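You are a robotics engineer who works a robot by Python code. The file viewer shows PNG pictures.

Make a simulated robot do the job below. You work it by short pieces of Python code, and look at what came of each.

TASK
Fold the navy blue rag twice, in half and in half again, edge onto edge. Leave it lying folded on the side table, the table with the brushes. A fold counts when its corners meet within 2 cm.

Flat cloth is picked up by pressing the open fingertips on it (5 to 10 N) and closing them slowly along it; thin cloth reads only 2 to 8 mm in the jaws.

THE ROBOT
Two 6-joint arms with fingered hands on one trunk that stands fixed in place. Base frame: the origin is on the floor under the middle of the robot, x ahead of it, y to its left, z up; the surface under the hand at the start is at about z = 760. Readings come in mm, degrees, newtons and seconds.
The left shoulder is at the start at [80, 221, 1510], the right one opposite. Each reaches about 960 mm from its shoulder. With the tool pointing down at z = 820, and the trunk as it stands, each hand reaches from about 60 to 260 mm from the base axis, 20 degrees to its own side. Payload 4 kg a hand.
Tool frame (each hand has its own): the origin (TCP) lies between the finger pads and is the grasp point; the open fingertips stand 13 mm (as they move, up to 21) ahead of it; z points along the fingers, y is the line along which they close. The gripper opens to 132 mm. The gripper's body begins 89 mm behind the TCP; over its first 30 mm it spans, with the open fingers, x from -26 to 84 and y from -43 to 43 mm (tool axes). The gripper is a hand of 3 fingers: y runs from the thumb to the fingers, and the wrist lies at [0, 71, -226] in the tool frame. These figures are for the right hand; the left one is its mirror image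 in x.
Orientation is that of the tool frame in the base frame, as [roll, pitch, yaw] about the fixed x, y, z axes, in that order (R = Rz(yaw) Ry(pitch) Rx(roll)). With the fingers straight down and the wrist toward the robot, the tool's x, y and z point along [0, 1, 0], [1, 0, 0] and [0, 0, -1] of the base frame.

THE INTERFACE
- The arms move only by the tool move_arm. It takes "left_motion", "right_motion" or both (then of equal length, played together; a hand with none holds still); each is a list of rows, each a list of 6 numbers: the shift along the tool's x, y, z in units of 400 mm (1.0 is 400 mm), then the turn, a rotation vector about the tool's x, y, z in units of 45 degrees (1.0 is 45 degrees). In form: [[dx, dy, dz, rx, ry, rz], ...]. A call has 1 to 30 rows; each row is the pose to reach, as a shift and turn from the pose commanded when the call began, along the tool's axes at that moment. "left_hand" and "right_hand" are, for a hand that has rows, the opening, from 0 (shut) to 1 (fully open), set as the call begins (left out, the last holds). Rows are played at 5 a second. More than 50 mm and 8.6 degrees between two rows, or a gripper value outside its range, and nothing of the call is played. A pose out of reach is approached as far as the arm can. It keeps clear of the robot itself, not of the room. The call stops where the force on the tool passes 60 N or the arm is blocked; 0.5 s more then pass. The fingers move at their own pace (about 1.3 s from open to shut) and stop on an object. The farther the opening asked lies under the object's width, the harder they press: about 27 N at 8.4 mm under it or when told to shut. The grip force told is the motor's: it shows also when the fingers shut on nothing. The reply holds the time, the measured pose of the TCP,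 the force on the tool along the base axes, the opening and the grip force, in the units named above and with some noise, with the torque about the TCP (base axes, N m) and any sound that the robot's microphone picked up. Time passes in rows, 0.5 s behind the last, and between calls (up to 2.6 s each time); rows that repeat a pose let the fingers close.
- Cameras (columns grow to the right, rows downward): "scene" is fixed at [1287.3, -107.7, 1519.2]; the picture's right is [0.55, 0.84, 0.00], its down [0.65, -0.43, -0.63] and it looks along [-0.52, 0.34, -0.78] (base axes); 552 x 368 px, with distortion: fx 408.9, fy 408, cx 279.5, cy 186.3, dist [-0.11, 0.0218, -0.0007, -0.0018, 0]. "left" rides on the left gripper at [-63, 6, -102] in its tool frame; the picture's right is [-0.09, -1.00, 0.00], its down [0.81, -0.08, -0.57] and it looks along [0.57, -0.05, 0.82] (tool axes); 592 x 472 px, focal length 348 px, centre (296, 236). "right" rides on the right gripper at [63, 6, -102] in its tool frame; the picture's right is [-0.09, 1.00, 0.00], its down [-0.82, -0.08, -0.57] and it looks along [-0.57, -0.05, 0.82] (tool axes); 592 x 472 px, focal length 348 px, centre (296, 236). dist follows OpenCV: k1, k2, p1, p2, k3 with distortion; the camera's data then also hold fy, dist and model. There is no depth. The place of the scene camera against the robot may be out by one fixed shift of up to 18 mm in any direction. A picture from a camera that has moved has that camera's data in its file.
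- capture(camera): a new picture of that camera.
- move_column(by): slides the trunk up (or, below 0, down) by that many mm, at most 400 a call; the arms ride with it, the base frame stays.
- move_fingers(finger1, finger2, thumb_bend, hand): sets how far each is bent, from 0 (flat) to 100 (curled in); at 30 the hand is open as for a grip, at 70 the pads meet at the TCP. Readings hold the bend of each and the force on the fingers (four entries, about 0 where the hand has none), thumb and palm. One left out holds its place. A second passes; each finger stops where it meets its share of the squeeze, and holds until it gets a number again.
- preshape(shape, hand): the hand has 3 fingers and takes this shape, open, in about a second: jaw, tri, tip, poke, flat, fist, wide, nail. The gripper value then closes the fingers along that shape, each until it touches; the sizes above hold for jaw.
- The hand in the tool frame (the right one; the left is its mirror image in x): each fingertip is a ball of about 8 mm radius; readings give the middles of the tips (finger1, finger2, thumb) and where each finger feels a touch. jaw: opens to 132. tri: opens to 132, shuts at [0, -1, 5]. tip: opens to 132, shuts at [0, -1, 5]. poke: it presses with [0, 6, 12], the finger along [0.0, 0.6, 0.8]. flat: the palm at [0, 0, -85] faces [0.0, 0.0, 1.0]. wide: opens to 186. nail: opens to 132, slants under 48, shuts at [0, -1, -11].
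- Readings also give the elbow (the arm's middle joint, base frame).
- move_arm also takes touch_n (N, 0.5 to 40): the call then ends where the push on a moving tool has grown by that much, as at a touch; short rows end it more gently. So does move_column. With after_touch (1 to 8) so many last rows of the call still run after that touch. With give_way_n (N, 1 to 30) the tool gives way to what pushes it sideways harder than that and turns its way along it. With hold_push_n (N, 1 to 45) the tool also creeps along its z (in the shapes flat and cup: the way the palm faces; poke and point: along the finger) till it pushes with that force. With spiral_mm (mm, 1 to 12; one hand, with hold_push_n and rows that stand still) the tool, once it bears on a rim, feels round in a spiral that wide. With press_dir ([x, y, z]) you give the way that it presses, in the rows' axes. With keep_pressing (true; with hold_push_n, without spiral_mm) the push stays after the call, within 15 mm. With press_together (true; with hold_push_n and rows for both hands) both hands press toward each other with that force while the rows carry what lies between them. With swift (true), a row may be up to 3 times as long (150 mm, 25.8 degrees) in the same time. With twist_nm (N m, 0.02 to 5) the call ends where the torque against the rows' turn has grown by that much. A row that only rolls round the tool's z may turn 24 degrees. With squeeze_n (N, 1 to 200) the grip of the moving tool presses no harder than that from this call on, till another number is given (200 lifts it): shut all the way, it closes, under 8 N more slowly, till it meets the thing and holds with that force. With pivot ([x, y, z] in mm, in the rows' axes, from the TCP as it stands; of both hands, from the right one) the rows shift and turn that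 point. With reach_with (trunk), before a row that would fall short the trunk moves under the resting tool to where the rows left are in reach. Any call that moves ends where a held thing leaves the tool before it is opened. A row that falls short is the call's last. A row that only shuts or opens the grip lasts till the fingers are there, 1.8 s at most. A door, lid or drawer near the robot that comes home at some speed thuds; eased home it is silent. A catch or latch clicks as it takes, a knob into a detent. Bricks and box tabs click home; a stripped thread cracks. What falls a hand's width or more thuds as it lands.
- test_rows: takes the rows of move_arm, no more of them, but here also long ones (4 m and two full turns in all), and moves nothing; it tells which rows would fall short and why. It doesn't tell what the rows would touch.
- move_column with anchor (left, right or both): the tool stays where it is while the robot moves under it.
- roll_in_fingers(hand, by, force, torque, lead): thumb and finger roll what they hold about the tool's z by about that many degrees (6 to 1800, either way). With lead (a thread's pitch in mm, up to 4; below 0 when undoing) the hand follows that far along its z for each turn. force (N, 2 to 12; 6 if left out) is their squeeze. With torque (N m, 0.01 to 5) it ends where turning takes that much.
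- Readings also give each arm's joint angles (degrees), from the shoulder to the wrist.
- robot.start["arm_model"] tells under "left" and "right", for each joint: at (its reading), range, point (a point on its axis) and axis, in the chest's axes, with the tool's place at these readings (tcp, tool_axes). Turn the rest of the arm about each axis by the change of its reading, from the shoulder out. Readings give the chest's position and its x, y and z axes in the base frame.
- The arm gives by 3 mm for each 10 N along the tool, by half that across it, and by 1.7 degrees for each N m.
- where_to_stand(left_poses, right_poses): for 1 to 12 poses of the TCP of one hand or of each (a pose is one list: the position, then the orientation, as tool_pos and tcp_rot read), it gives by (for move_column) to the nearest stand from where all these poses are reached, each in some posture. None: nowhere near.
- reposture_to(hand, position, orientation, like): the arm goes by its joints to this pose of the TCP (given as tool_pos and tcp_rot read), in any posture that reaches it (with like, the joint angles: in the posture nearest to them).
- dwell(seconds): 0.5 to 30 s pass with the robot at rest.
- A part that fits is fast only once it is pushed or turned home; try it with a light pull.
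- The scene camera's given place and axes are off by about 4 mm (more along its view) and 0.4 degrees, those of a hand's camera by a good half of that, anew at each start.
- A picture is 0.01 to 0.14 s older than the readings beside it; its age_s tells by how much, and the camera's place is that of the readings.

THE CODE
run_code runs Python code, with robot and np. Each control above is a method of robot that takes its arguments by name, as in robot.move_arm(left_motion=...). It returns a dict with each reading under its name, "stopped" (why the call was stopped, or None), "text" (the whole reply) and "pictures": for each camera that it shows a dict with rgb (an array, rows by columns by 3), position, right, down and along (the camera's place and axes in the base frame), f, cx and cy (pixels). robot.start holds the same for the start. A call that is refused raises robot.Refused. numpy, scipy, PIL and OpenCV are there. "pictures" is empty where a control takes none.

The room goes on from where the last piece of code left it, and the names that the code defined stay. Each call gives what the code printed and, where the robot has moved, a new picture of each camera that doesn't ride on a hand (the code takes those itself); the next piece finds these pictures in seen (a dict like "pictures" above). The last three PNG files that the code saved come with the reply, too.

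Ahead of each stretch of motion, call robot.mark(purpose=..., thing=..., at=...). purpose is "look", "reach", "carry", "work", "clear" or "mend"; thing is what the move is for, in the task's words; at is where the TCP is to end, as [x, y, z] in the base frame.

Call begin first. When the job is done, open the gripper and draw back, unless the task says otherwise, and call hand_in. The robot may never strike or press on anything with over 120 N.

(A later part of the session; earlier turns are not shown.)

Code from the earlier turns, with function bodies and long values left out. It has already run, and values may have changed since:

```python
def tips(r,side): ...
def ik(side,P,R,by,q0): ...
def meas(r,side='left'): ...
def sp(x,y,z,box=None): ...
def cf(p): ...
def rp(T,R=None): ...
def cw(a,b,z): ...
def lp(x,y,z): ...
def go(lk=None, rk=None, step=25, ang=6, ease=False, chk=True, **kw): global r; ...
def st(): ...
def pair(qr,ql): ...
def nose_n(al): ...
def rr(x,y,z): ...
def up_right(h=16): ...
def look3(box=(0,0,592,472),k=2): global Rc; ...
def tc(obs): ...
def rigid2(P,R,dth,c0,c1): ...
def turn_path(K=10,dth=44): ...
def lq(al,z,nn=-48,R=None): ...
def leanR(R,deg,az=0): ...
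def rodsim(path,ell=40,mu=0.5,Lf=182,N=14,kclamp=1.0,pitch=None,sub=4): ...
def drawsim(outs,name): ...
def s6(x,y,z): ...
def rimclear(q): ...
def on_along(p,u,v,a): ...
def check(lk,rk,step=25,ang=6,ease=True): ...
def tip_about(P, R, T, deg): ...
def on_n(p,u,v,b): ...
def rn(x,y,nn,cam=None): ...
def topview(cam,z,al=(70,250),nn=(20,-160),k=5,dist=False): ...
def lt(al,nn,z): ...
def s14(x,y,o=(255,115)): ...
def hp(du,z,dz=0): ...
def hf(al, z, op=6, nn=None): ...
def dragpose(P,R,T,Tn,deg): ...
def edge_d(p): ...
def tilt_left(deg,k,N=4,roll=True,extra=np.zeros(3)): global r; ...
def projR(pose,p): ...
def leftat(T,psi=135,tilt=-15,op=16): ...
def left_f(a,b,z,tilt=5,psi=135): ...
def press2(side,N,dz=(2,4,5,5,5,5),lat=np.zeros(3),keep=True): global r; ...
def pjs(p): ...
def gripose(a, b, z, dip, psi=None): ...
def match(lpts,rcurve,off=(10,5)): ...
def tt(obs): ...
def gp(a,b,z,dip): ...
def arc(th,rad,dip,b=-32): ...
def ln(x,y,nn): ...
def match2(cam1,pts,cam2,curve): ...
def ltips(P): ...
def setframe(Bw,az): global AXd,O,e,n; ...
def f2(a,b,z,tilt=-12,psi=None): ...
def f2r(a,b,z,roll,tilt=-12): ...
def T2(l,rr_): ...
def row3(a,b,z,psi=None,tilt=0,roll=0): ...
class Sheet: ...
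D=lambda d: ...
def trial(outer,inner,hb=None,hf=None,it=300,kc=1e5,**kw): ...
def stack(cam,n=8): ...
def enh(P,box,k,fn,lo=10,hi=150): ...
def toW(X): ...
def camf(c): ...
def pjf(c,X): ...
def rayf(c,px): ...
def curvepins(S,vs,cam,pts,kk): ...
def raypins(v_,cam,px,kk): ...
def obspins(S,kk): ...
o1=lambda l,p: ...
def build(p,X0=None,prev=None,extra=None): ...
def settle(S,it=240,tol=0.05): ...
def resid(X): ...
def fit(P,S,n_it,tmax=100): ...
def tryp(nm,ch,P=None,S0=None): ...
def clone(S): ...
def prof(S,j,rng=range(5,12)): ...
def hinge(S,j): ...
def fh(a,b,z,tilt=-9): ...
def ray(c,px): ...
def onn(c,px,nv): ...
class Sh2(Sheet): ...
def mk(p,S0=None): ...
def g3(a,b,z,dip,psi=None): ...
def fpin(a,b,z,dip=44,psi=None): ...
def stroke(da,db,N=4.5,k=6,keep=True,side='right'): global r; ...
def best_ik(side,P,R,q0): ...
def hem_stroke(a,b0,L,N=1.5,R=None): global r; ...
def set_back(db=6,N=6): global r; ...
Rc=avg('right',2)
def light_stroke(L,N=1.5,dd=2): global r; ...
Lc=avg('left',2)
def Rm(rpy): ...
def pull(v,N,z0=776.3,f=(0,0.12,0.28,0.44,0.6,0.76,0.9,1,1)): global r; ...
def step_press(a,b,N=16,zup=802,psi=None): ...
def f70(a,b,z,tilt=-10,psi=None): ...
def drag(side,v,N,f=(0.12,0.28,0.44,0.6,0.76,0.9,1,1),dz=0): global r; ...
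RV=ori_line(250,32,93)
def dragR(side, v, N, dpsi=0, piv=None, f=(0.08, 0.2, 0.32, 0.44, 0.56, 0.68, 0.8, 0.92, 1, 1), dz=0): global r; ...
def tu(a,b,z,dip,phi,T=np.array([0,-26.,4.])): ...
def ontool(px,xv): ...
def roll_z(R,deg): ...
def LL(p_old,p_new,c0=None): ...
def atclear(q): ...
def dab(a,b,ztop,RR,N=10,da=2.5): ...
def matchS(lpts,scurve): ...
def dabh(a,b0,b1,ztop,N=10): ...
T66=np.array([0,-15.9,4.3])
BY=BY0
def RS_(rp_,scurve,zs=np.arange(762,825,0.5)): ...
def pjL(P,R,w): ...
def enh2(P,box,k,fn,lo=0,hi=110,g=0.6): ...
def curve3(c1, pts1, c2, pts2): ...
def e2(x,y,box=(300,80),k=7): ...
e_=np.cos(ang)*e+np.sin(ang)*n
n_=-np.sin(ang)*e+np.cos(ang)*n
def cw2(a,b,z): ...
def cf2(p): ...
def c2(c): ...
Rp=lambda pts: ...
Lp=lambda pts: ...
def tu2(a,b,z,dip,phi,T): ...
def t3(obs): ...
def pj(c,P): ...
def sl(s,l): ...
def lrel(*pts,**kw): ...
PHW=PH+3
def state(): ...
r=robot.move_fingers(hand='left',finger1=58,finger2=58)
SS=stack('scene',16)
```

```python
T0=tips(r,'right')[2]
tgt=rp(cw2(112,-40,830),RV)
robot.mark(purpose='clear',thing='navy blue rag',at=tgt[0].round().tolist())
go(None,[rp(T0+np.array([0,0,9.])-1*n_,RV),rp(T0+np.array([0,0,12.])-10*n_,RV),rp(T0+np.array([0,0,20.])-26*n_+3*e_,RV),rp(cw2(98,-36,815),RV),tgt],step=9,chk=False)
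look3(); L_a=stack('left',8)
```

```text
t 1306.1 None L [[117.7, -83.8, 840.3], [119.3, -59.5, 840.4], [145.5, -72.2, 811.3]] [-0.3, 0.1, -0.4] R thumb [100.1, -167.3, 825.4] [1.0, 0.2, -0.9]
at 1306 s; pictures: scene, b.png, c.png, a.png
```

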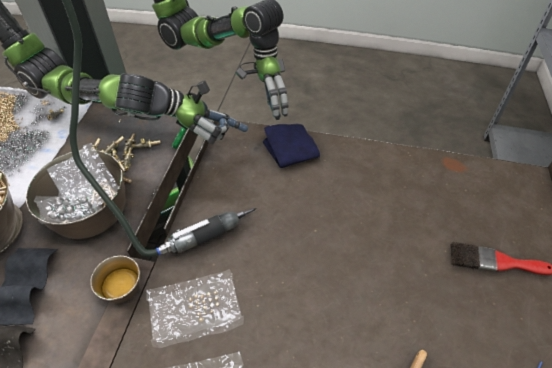

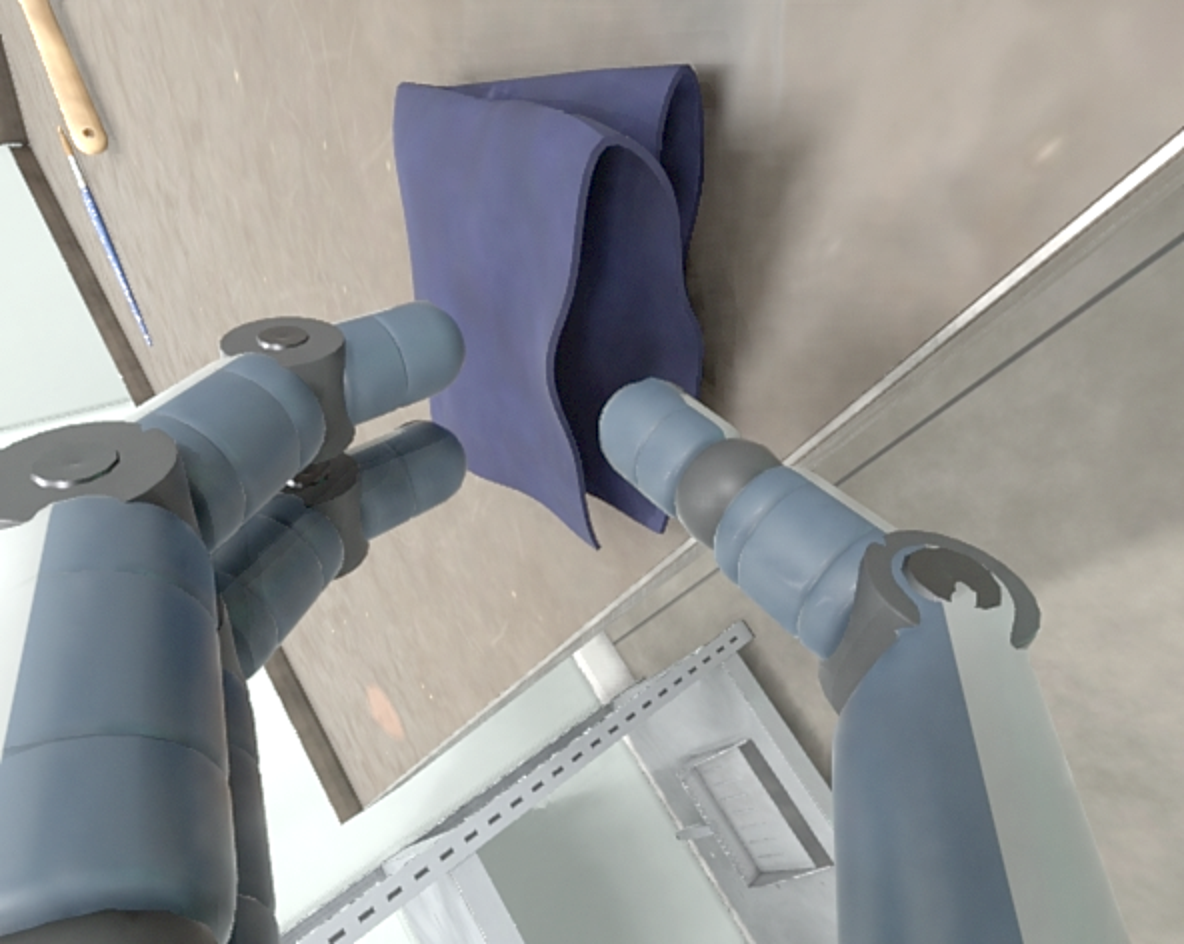

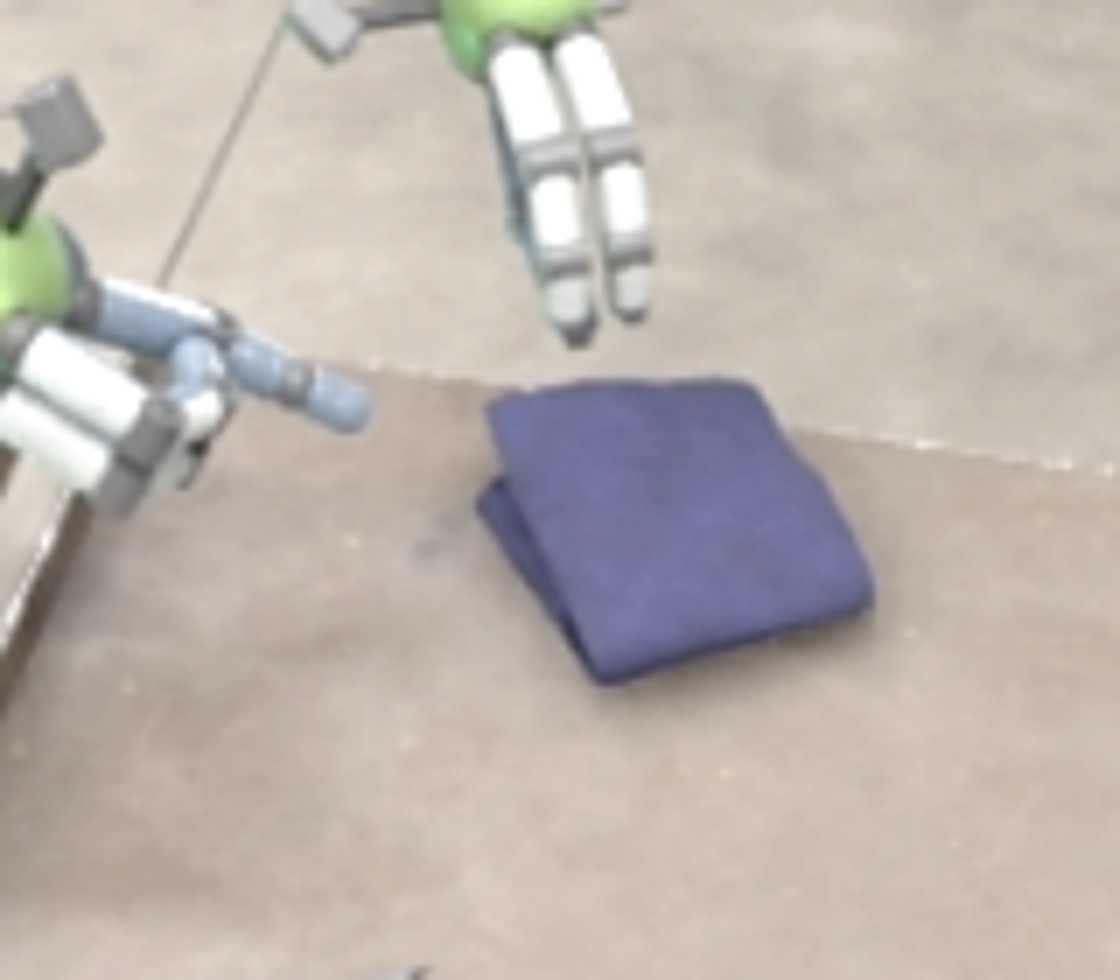

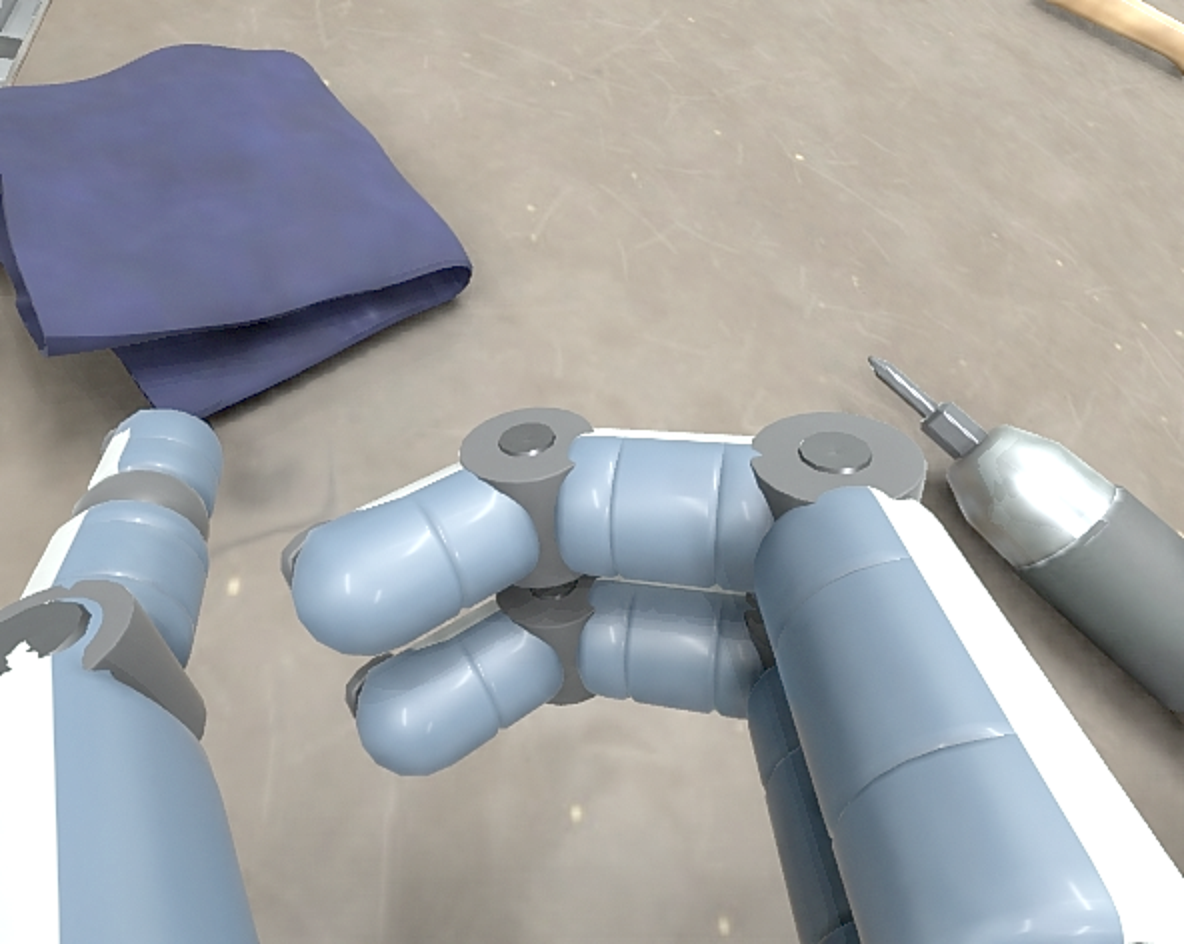

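```python
print('C',sl((757,386),(598,548)),'D',[c2(lp(661,533,z)).tolist() for z in (777,779,781)])
print('NR',sl((487,407),(610,137)),t3([(Lc,(610,137)),(Rc,(47+9,352+3))]),'NL',sl((474,505),(688,66)))
Cl=[(610,137),(592,160),(583,200),(577,250),(568,300),(553,345),(552,380),(563,415),(577,455),(584,500),(598,548)]
Cr=[(45+9,335+3),(30+9,295+3),(15+9,255+3),(5+9,215+3),(0+9,175+3)]
for d,p in curve3(Rc,Cr,Lc,Cl): print('C',round(d,1),c2(p))
enh2(L_a,(240,20,380,290),4,'a.png',hi=130)
```

```text
C ([96.1, 117.9, 788.7], 0.1) D [[108.5, 112.4, 777.0], [110.2, 110.6, 779.0], [112.0, 108.9, 781.0]]
NR ([115.2, 15.7, 801.9], 0.3) ([117.9, 14.0, 802.5], [1.8, 1.8]) NL ([102.7, 4.1, 767.9], 0.2)
C 0.0 [117.3  15.2 803.9]
C 0.0 [115.3  23.2 807.9]
C 0.1 [113.1  34.4 808.5]
C 0.1 [110.1  45.5 809.3]
C 0.1 [106.1  57.5 809.6]
at 1306 s; pictures: a.png
```

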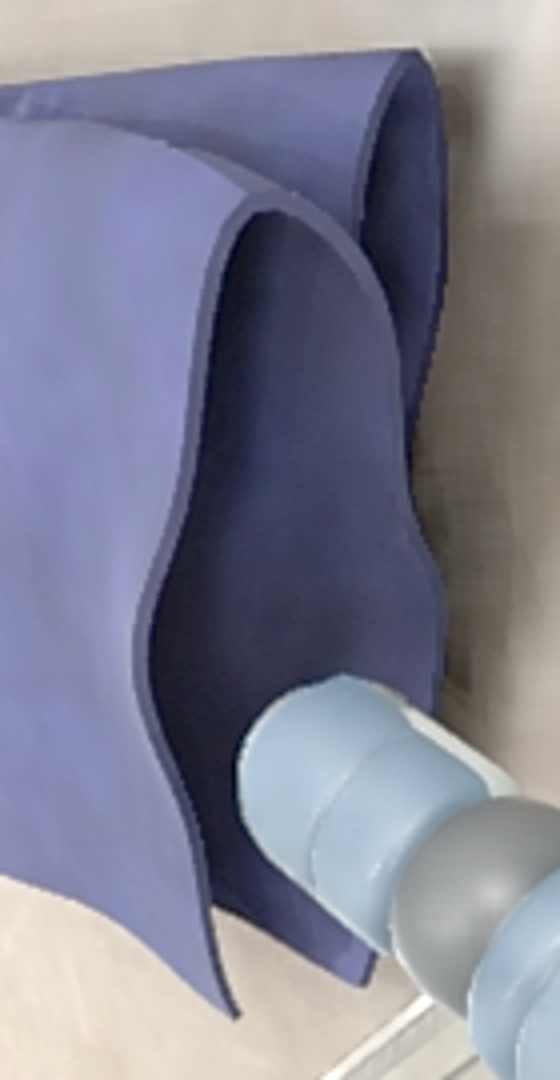

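```python
print('base hem',[c2(rr(x+9,y+3,767)).tolist() for x,y in [(208,418),(270,385),(330,357),(400,323)]],[c2(lp(x,y,768)).tolist() for x,y in [(688,66),(620,69),(560,75),(500,80)]])
print('flap hem',[t3([(Rc,(x+9,y+3)),(Lc,q)]) for (x,y),q in [((47,352),(610,137))]])
for d,p in curve3(Rc,[(100+9,345+3),(160+9,335+3),(220+9,325+3),(280+9,313+3)],Lc,[(610,137),(590,120),(560,109),(520,100),(480,94),(440,88),(402,84)]): print(round(d,1),c2(p))
LH=24
ql0=np.array(r['left_joint angles']); qr0=np.array(r['right_joint angles'])
T69=np.array(r['left_fingertips'][2]); T69[0]=0
for pin in (62,75):
    qr,e2_=ik('right',*rp(cw2(pin,8,772),RV),BY,qr0)
    ql,e1=ik('left',*tu2(97,13,787,42,PHW,T69),BY,ql0); print(pin,pair(qr,ql))
qr,e2_=ik('right',*rp(cw2(78,3.5,772),RV),BY,qr0); ql,e1=ik('left',*tu2(95,19.3,788,42,PHW,T69),BY,ql0); print('last time',pair(qr,ql))
```

```text
base hem [[95.1, 2.6, 767.0], [76.2, 3.8, 767.0], [56.6, 3.9, 767.0], [31.2, 4.3, 767.0]] [[102.7, 3.9, 768.0], [82.6, 3.9, 768.0], [61.3, 4.5, 768.0], [35.9, 5.1, 768.0]]
flap hem [([117.9, 14.0, 802.5], [1.8, 1.8])]
1.1 [108.5  15.5 795. ]
0.0 [ 96.4  12.2 793.9]
0.1 [ 82.7  10.7 790.8]
0.0 [ 67.1   9.4 787.8]
62 (8, 'thumb2', [664.0, 246.0, 796.0], 'fing', [675.0, 283.0, 813.0])
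75 (10, 'thumb', [674.0, 282.0, 772.0], 'fing', [675.0, 283.0, 813.0])
last time (12, 'thumb', [670.0, 278.0, 772.0], 'thumb', [647.0, 298.0, 778.0])
at 1306 s; pictures: none, as the robot has not moved
```

```python
kR=[rp(cw2(90,-28,800),RV),rp(cw2(78,-6,785),RV)]
kL=[tu2(134,45,800,42,PHW,T69),tu2(128,40,792,42,PHW,T69)]
robot.mark(purpose='mend',thing='navy blue rag',at=rp(cw2(75,8,772),RV)[0].round().tolist())
go(kL,kR,step=14,chk=False)
def rrel(*pts,**kw):
    P,R=meas(r,'right'); T=tips(r,'right')[2]
    ks=[(P+cw2(*p)-T,R) for p in pts]
    kw.setdefault('step',6); kw.setdefault('chk',False)
    go(None,ks,**kw); print('R2',cf2(tips(r,'right')[2]).tolist())
rrel((76,4,782.5),(75,7.5,779),step=5)
press2('right',6,dz=(2,4,6,7,7,7)); print(cf2(tips(r,'right')[2]))
look3()
```

```text
t 1307.7 None L [[104.9, -104.4, 818.4], [106.4, -80.1, 818.6], [132.9, -92.7, 789.7]] [-0.3, 0.6, 0.2] R thumb [76.5, -128.7, 784.9] [-0.3, -1.1, -0.5]
t 1308.9 None L [[104.8, -104.5, 818.4], [106.3, -80.1, 818.6], [132.8, -92.7, 789.7]] [0.1, -0.3, -0.9] R thumb [71.8, -110.8, 779.9] [0.3, 0.9, -0.9]
R2 [72.4, 9.5, 779.9]
t 1310.3 None L [[104.9, -104.5, 818.3], [106.4, -80.2, 818.5], [132.9, -92.8, 789.6]] [0.0, -0.6, 0.7] R thumb [72.0, -111.0, 771.5] [0.4, -0.7, 5.9]
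[ 72.7   9.3 771.5]
at 1310 s; pictures: scene, b.png, c.png, a.png
```

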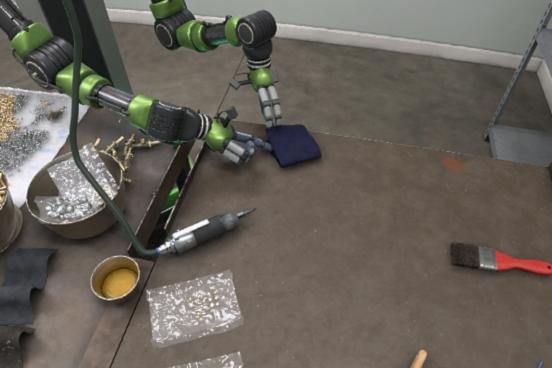

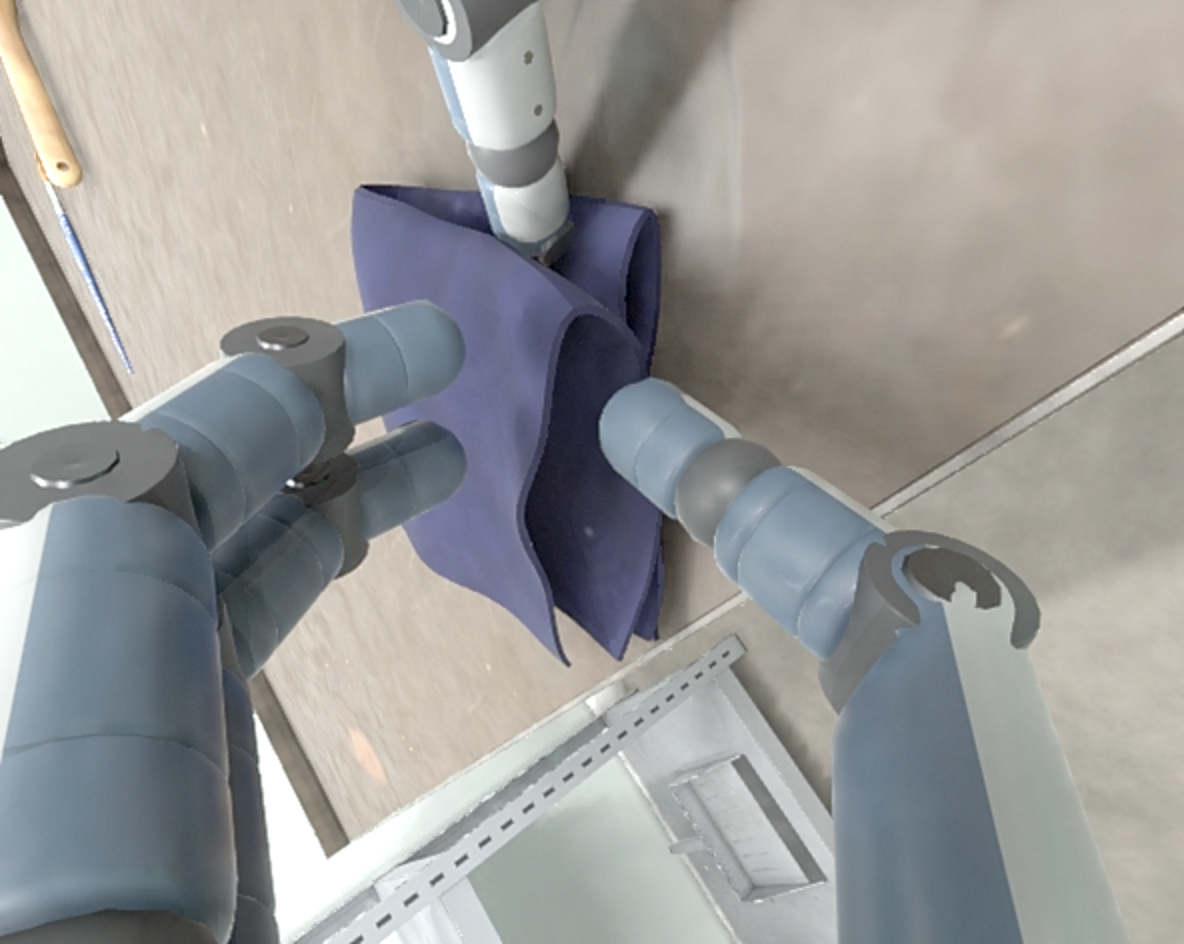

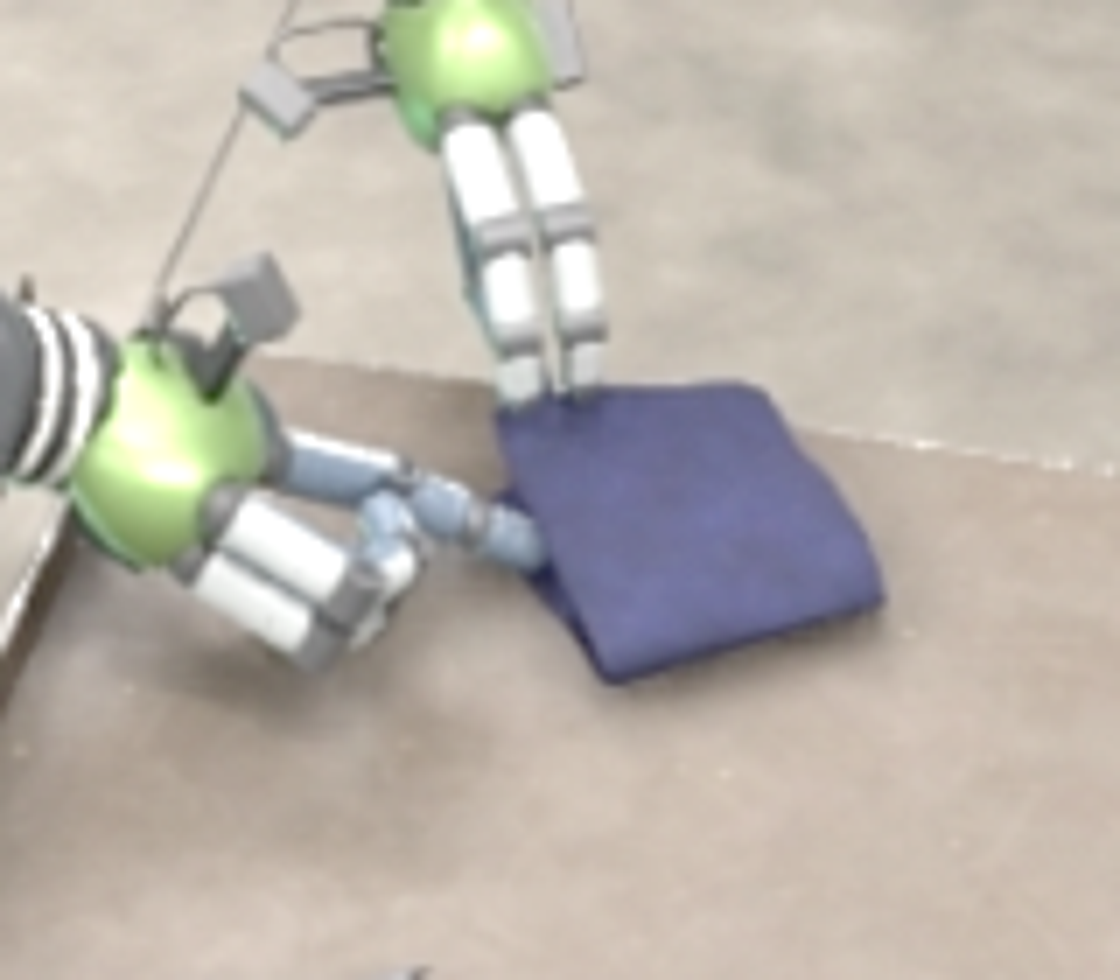

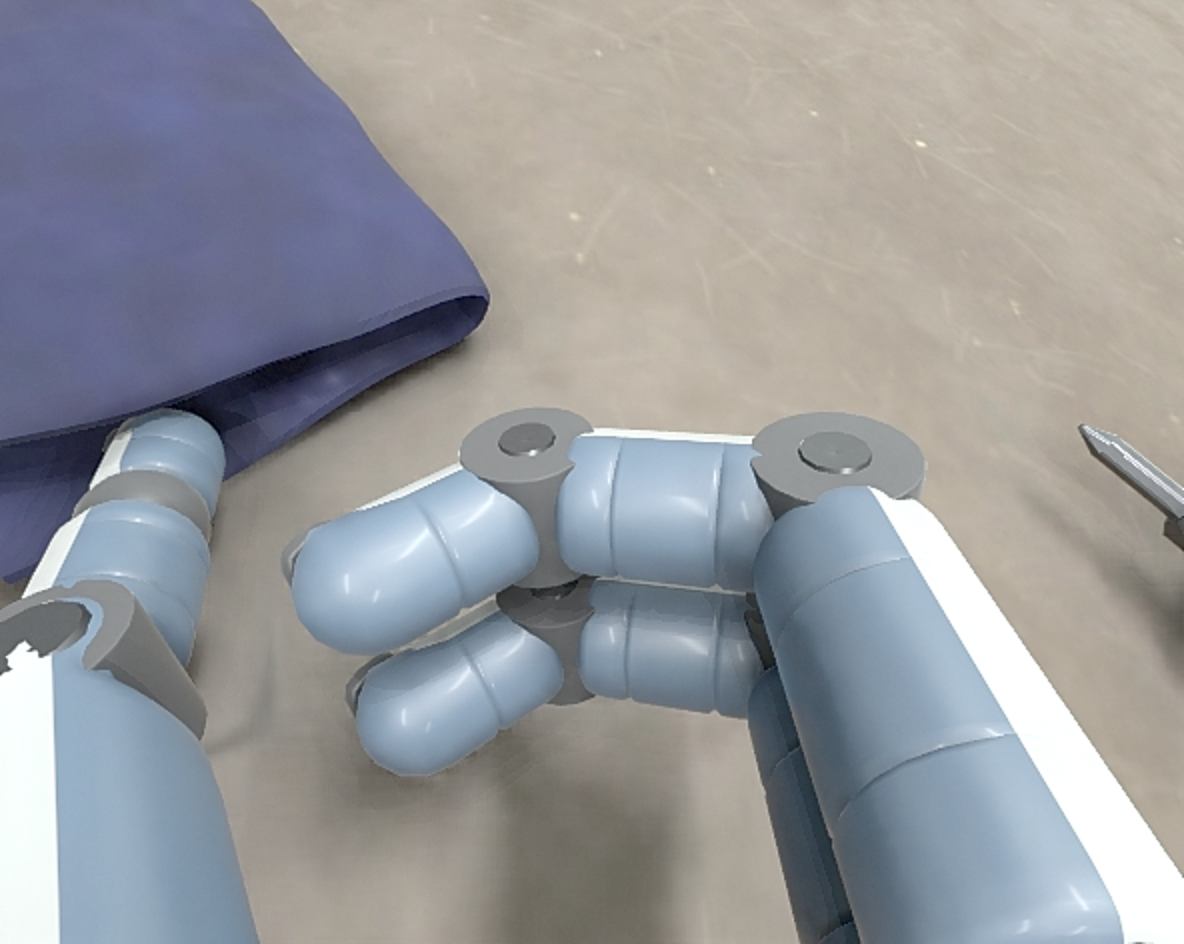

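```python
print('C',sl((765,390),(569,666)),'D',[c2(lp(620,660,z)).tolist() for z in (777,779)],'A',[c2(lp(657,640,z)).tolist() for z in (771,773)],edge_d(cw(*lp(657,640,772))))
print('NR',[c2(lp(580,308,z)).tolist() for z in (794,797,800)],'NL',t3([(Lc,(652,210)),(Rc,(8+9,583+3))]))
print('base hem',[c2(lp(x,y,765)).tolist() for x,y in [(572,196),(475,190)]])
```

```text
C ([95.9, 121.3, 785.7], 0.2) D [[106.3, 117.9, 777.0], [108.3, 115.1, 779.0]] A [[113.7, 109.9, 771.0], [115.5, 107.6, 773.0]] 4.814103694949215
NR [[113.0, 19.9, 794.0], [116.5, 18.7, 797.0], [119.9, 17.5, 800.0]] NL ([104.3, 6.4, 765.7], [1.2, 1.2])
base hem [[78.2, 7.0, 765.0], [39.9, 8.6, 765.0]]
at 1310 s; pictures: none, as the robot has not moved
```

```python
robot.mark(purpose='work',thing='navy blue rag',at=tu2(98,17,788,42,PHW,T69)[0].round().tolist())
lrel((110,42,786),(103,34,786),(101,25,787),(98,17,787.5),step=5)
look3()
```

```text
t 1312.8 None L [[71.1, -120.4, 817.4], [72.6, -96.0, 817.6], [99.1, -108.7, 788.7]] [-0.1, 0.2, 0.0] R thumb [71.9, -111.0, 771.4] [-0.2, 0.4, 6.2]
L2 [[73.7, -0.0, 817.4], [70.2, 24.1, 817.6], [98.7, 17.2, 788.7]]
at 1313 s; pictures: scene, b.png, c.png, a.png
```

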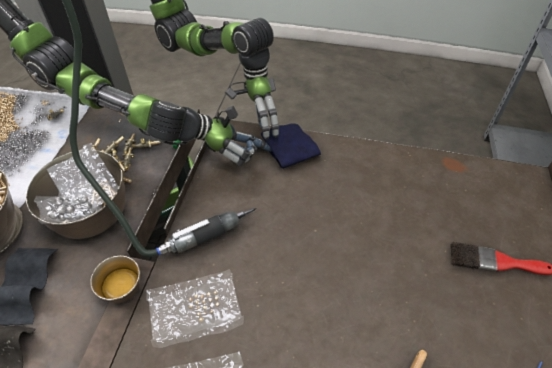

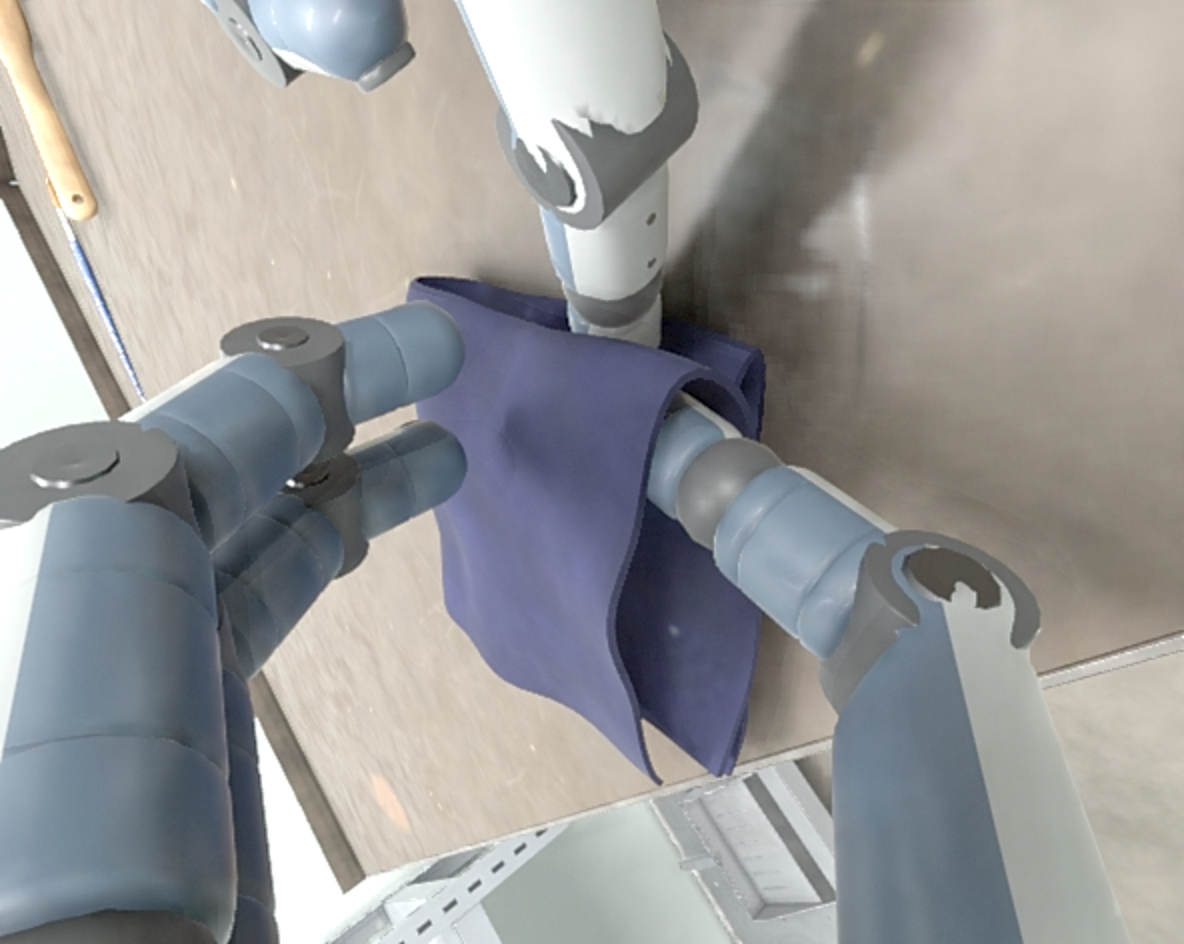

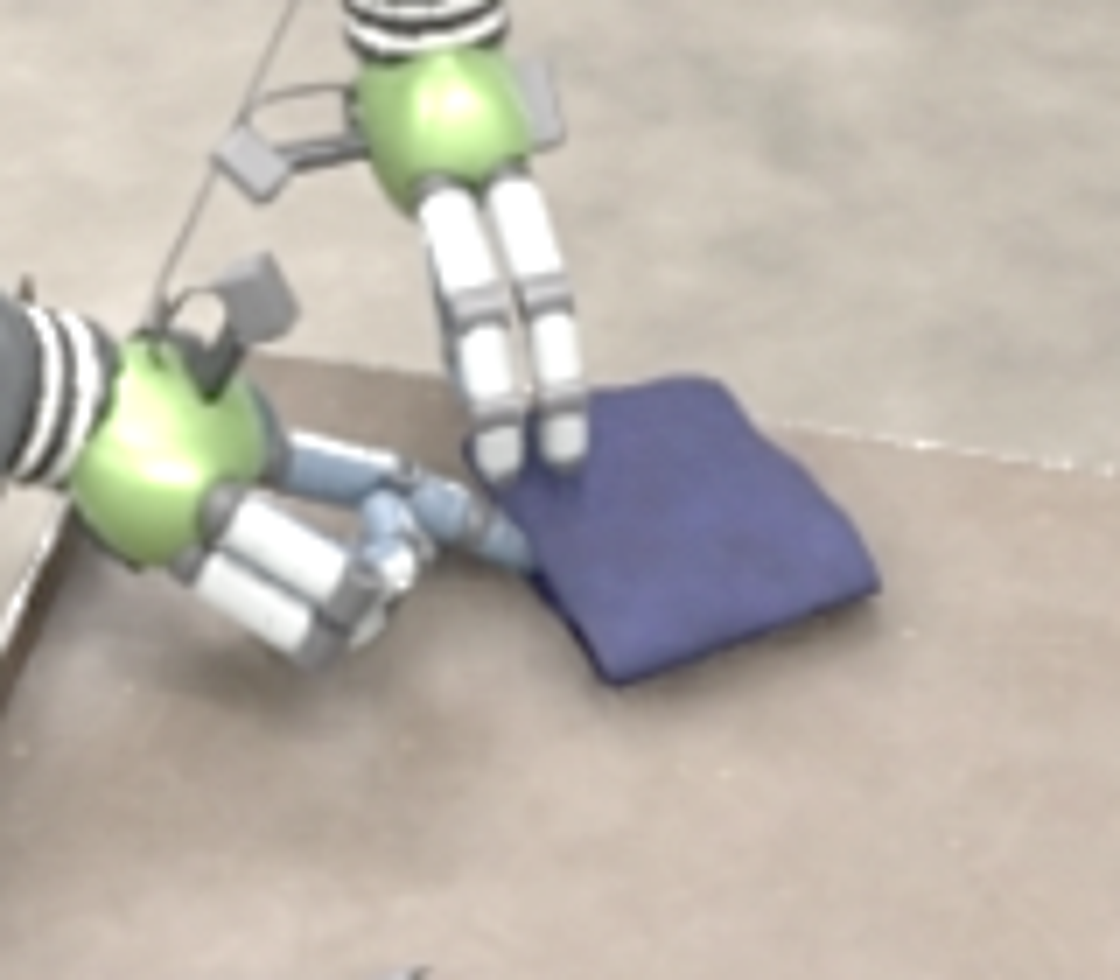

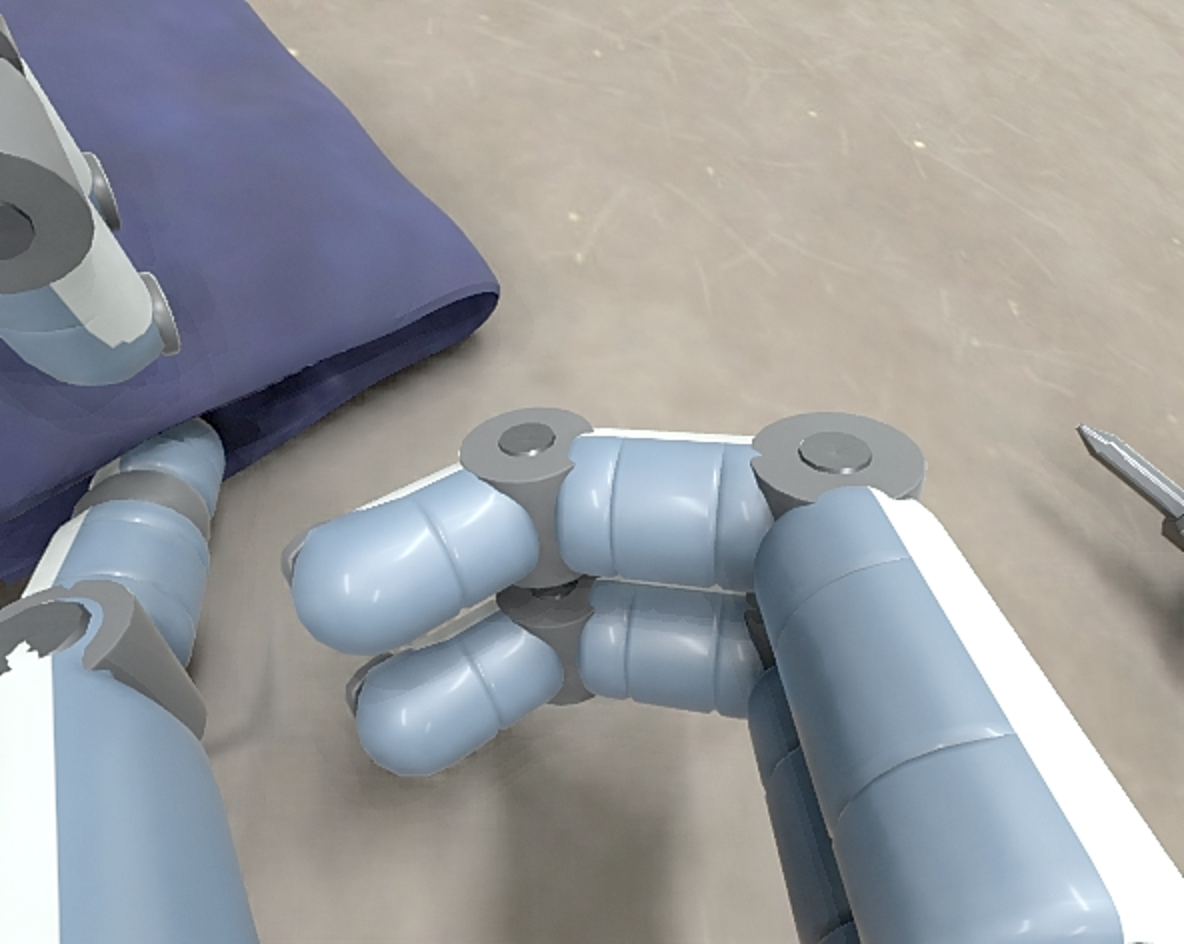

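```python
print('D',[c2(lp(718,775,z)).tolist() for z in (777,779)],'A',[c2(lp(728,775,z)).tolist() for z in (771,773)],'C',sl((727,388),(660,783)))
print('F',c2(cf(sp(882,586,774))),'J',c2(cf(sp(616,685,772))))
robot.mark(purpose='work',thing='navy blue rag',at=(meas(r,'left')[0]+6*e_).round().tolist())
r=robot.move_fingers(hand='left',finger1=79,finger2=79); r=robot.dwell(seconds=0.5); print(r['left_bend']); st()
print('L2',[cf2(t).tolist() for t in tips(r,'left')])
look3()
```

```text
D [[110.7, 107.8, 777.0], [112.0, 104.8, 779.0]] A [[109.6, 114.0, 771.0], [110.9, 111.0, 773.0]] C ([101.8, 108.5, 787.4], 0.7)
F [ -2.7 117.6 774. ] J [ -3.4  11.3 772. ]
[77.0, 77.0, 68.0]
t 1314.7 None L [[100.5, -121.7, 800.5], [100.5, -97.3, 801.5], [101.2, -109.9, 785.1]] [-0.6, -0.3, -0.1] R thumb [72.0, -111.1, 771.4] [-0.9, 0.1, 5.9]
L2 [[102.8, 4.8, 800.5], [97.7, 28.6, 801.5], [101.0, 16.5, 785.1]]
at 1315 s; pictures: scene, b.png, c.png, a.png
```

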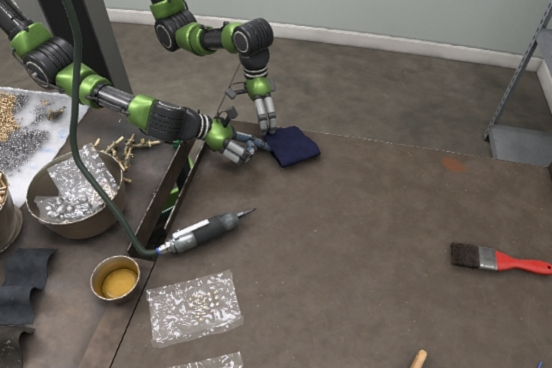

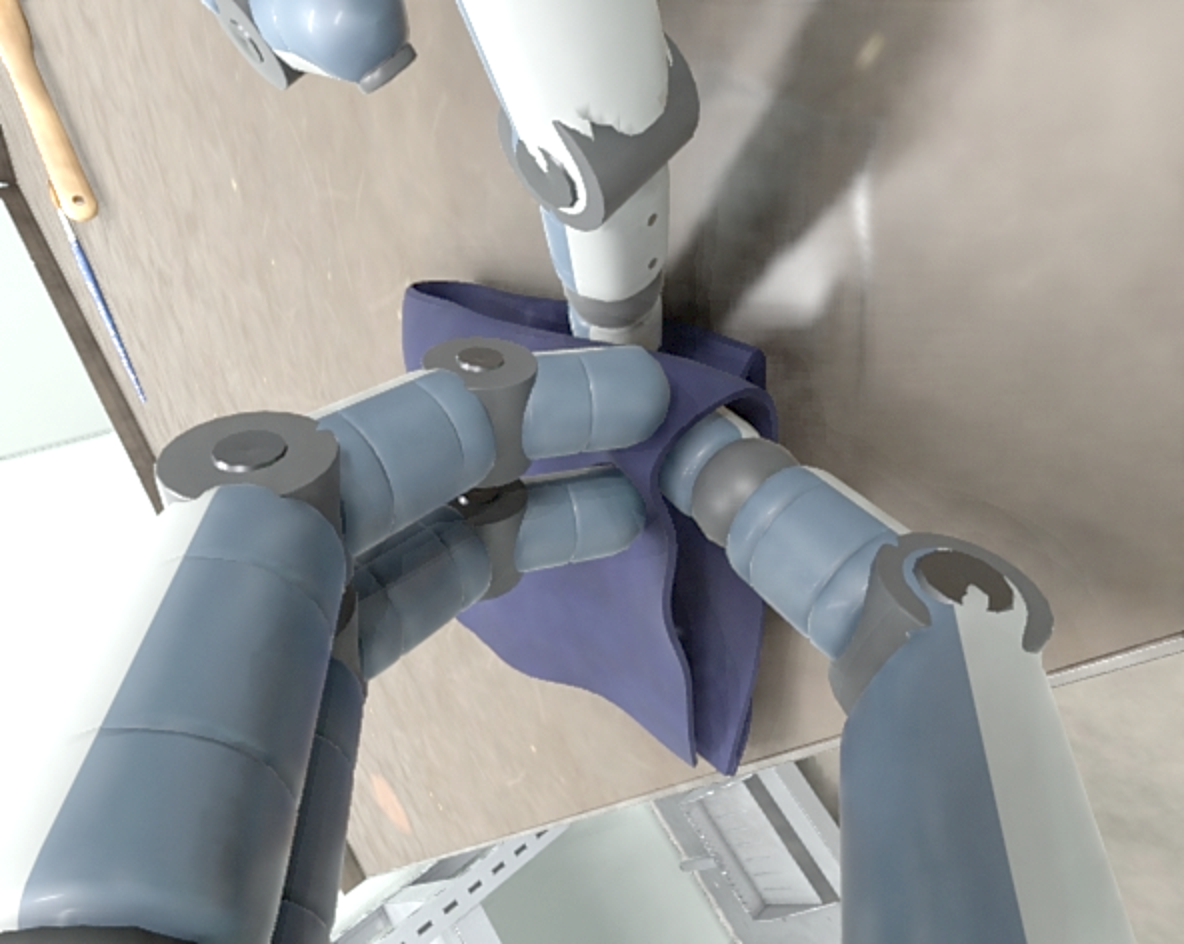

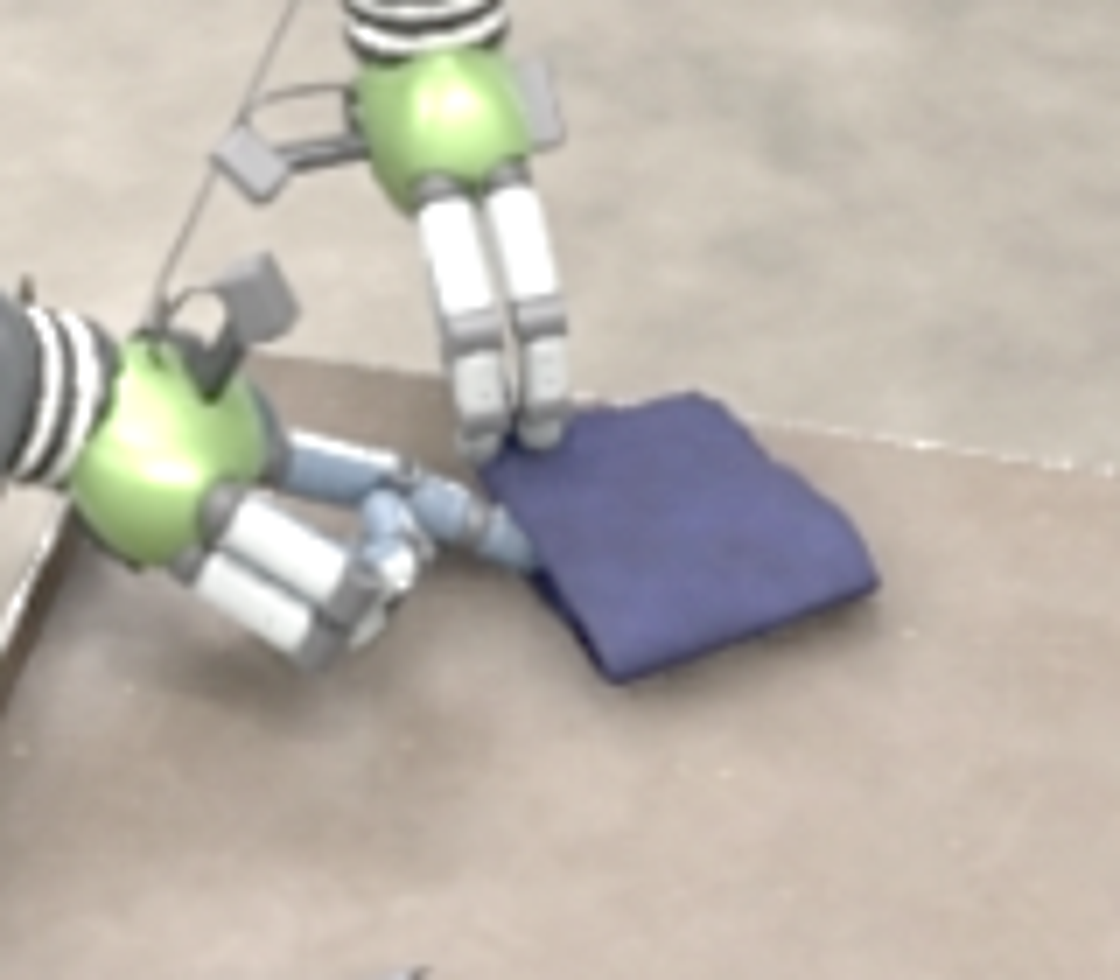

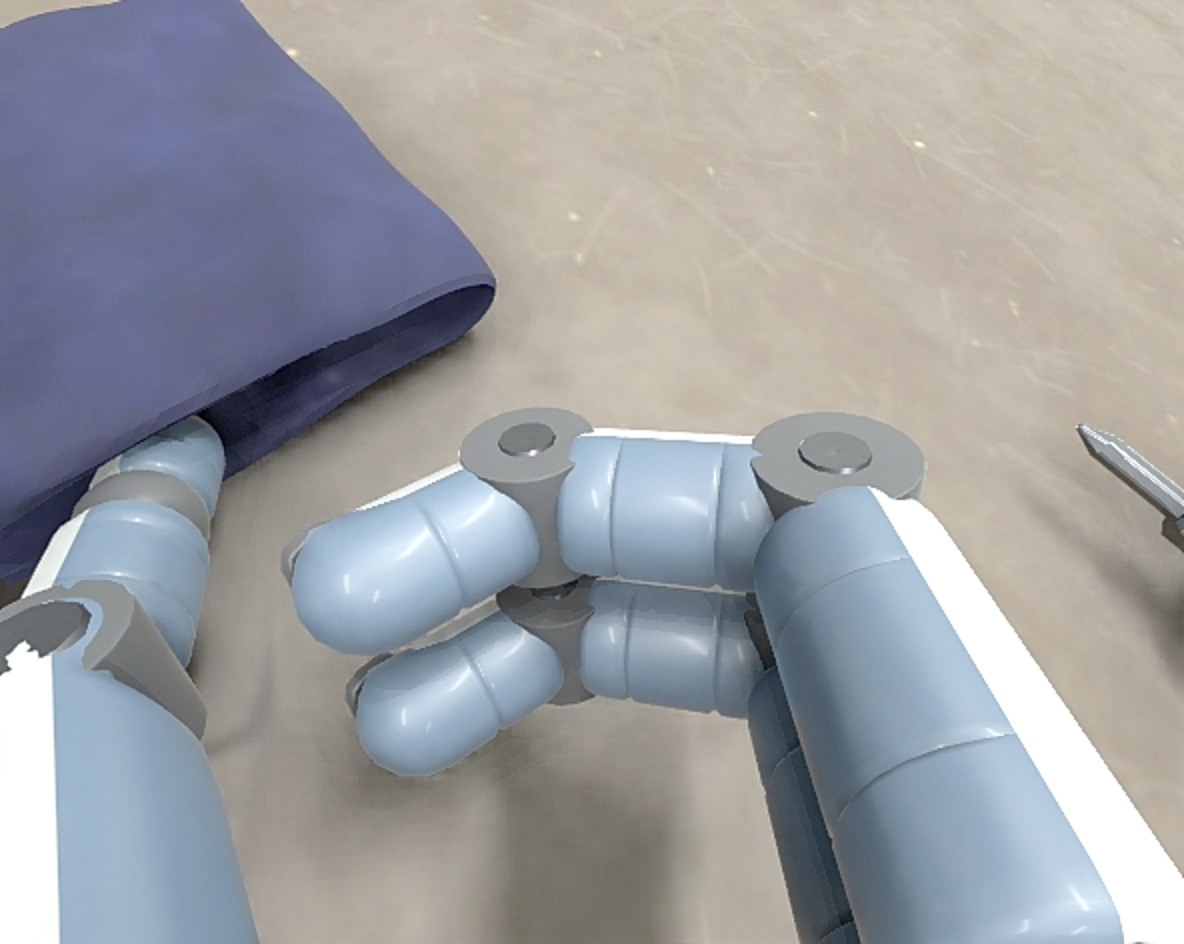

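```python
print('C',sl((728,408),(695,765)),'D',sl((695,392),(728,773)))
T=cf2(tips(r,'left')[2])
lrel((T[0]+9,T[1]-0.5,784),step=2.5)
look3()
```

```text
C ([103.1, 110.1, 775.9], 1.0) D ([114.0, 101.6, 778.1], 0.8)
t 1316.0 None L [[108.9, -122.1, 800.0], [108.9, -97.8, 801.0], [109.7, -110.3, 784.6]] [0.6, 0.6, 0.1] R thumb [72.0, -111.1, 771.4] [-0.9, 0.1, 6.1]
L2 [[111.1, 6.1, 800.0], [106.0, 29.9, 801.0], [109.4, 17.8, 784.6]]
at 1316 s; pictures: scene, b.png, c.png, a.png
```

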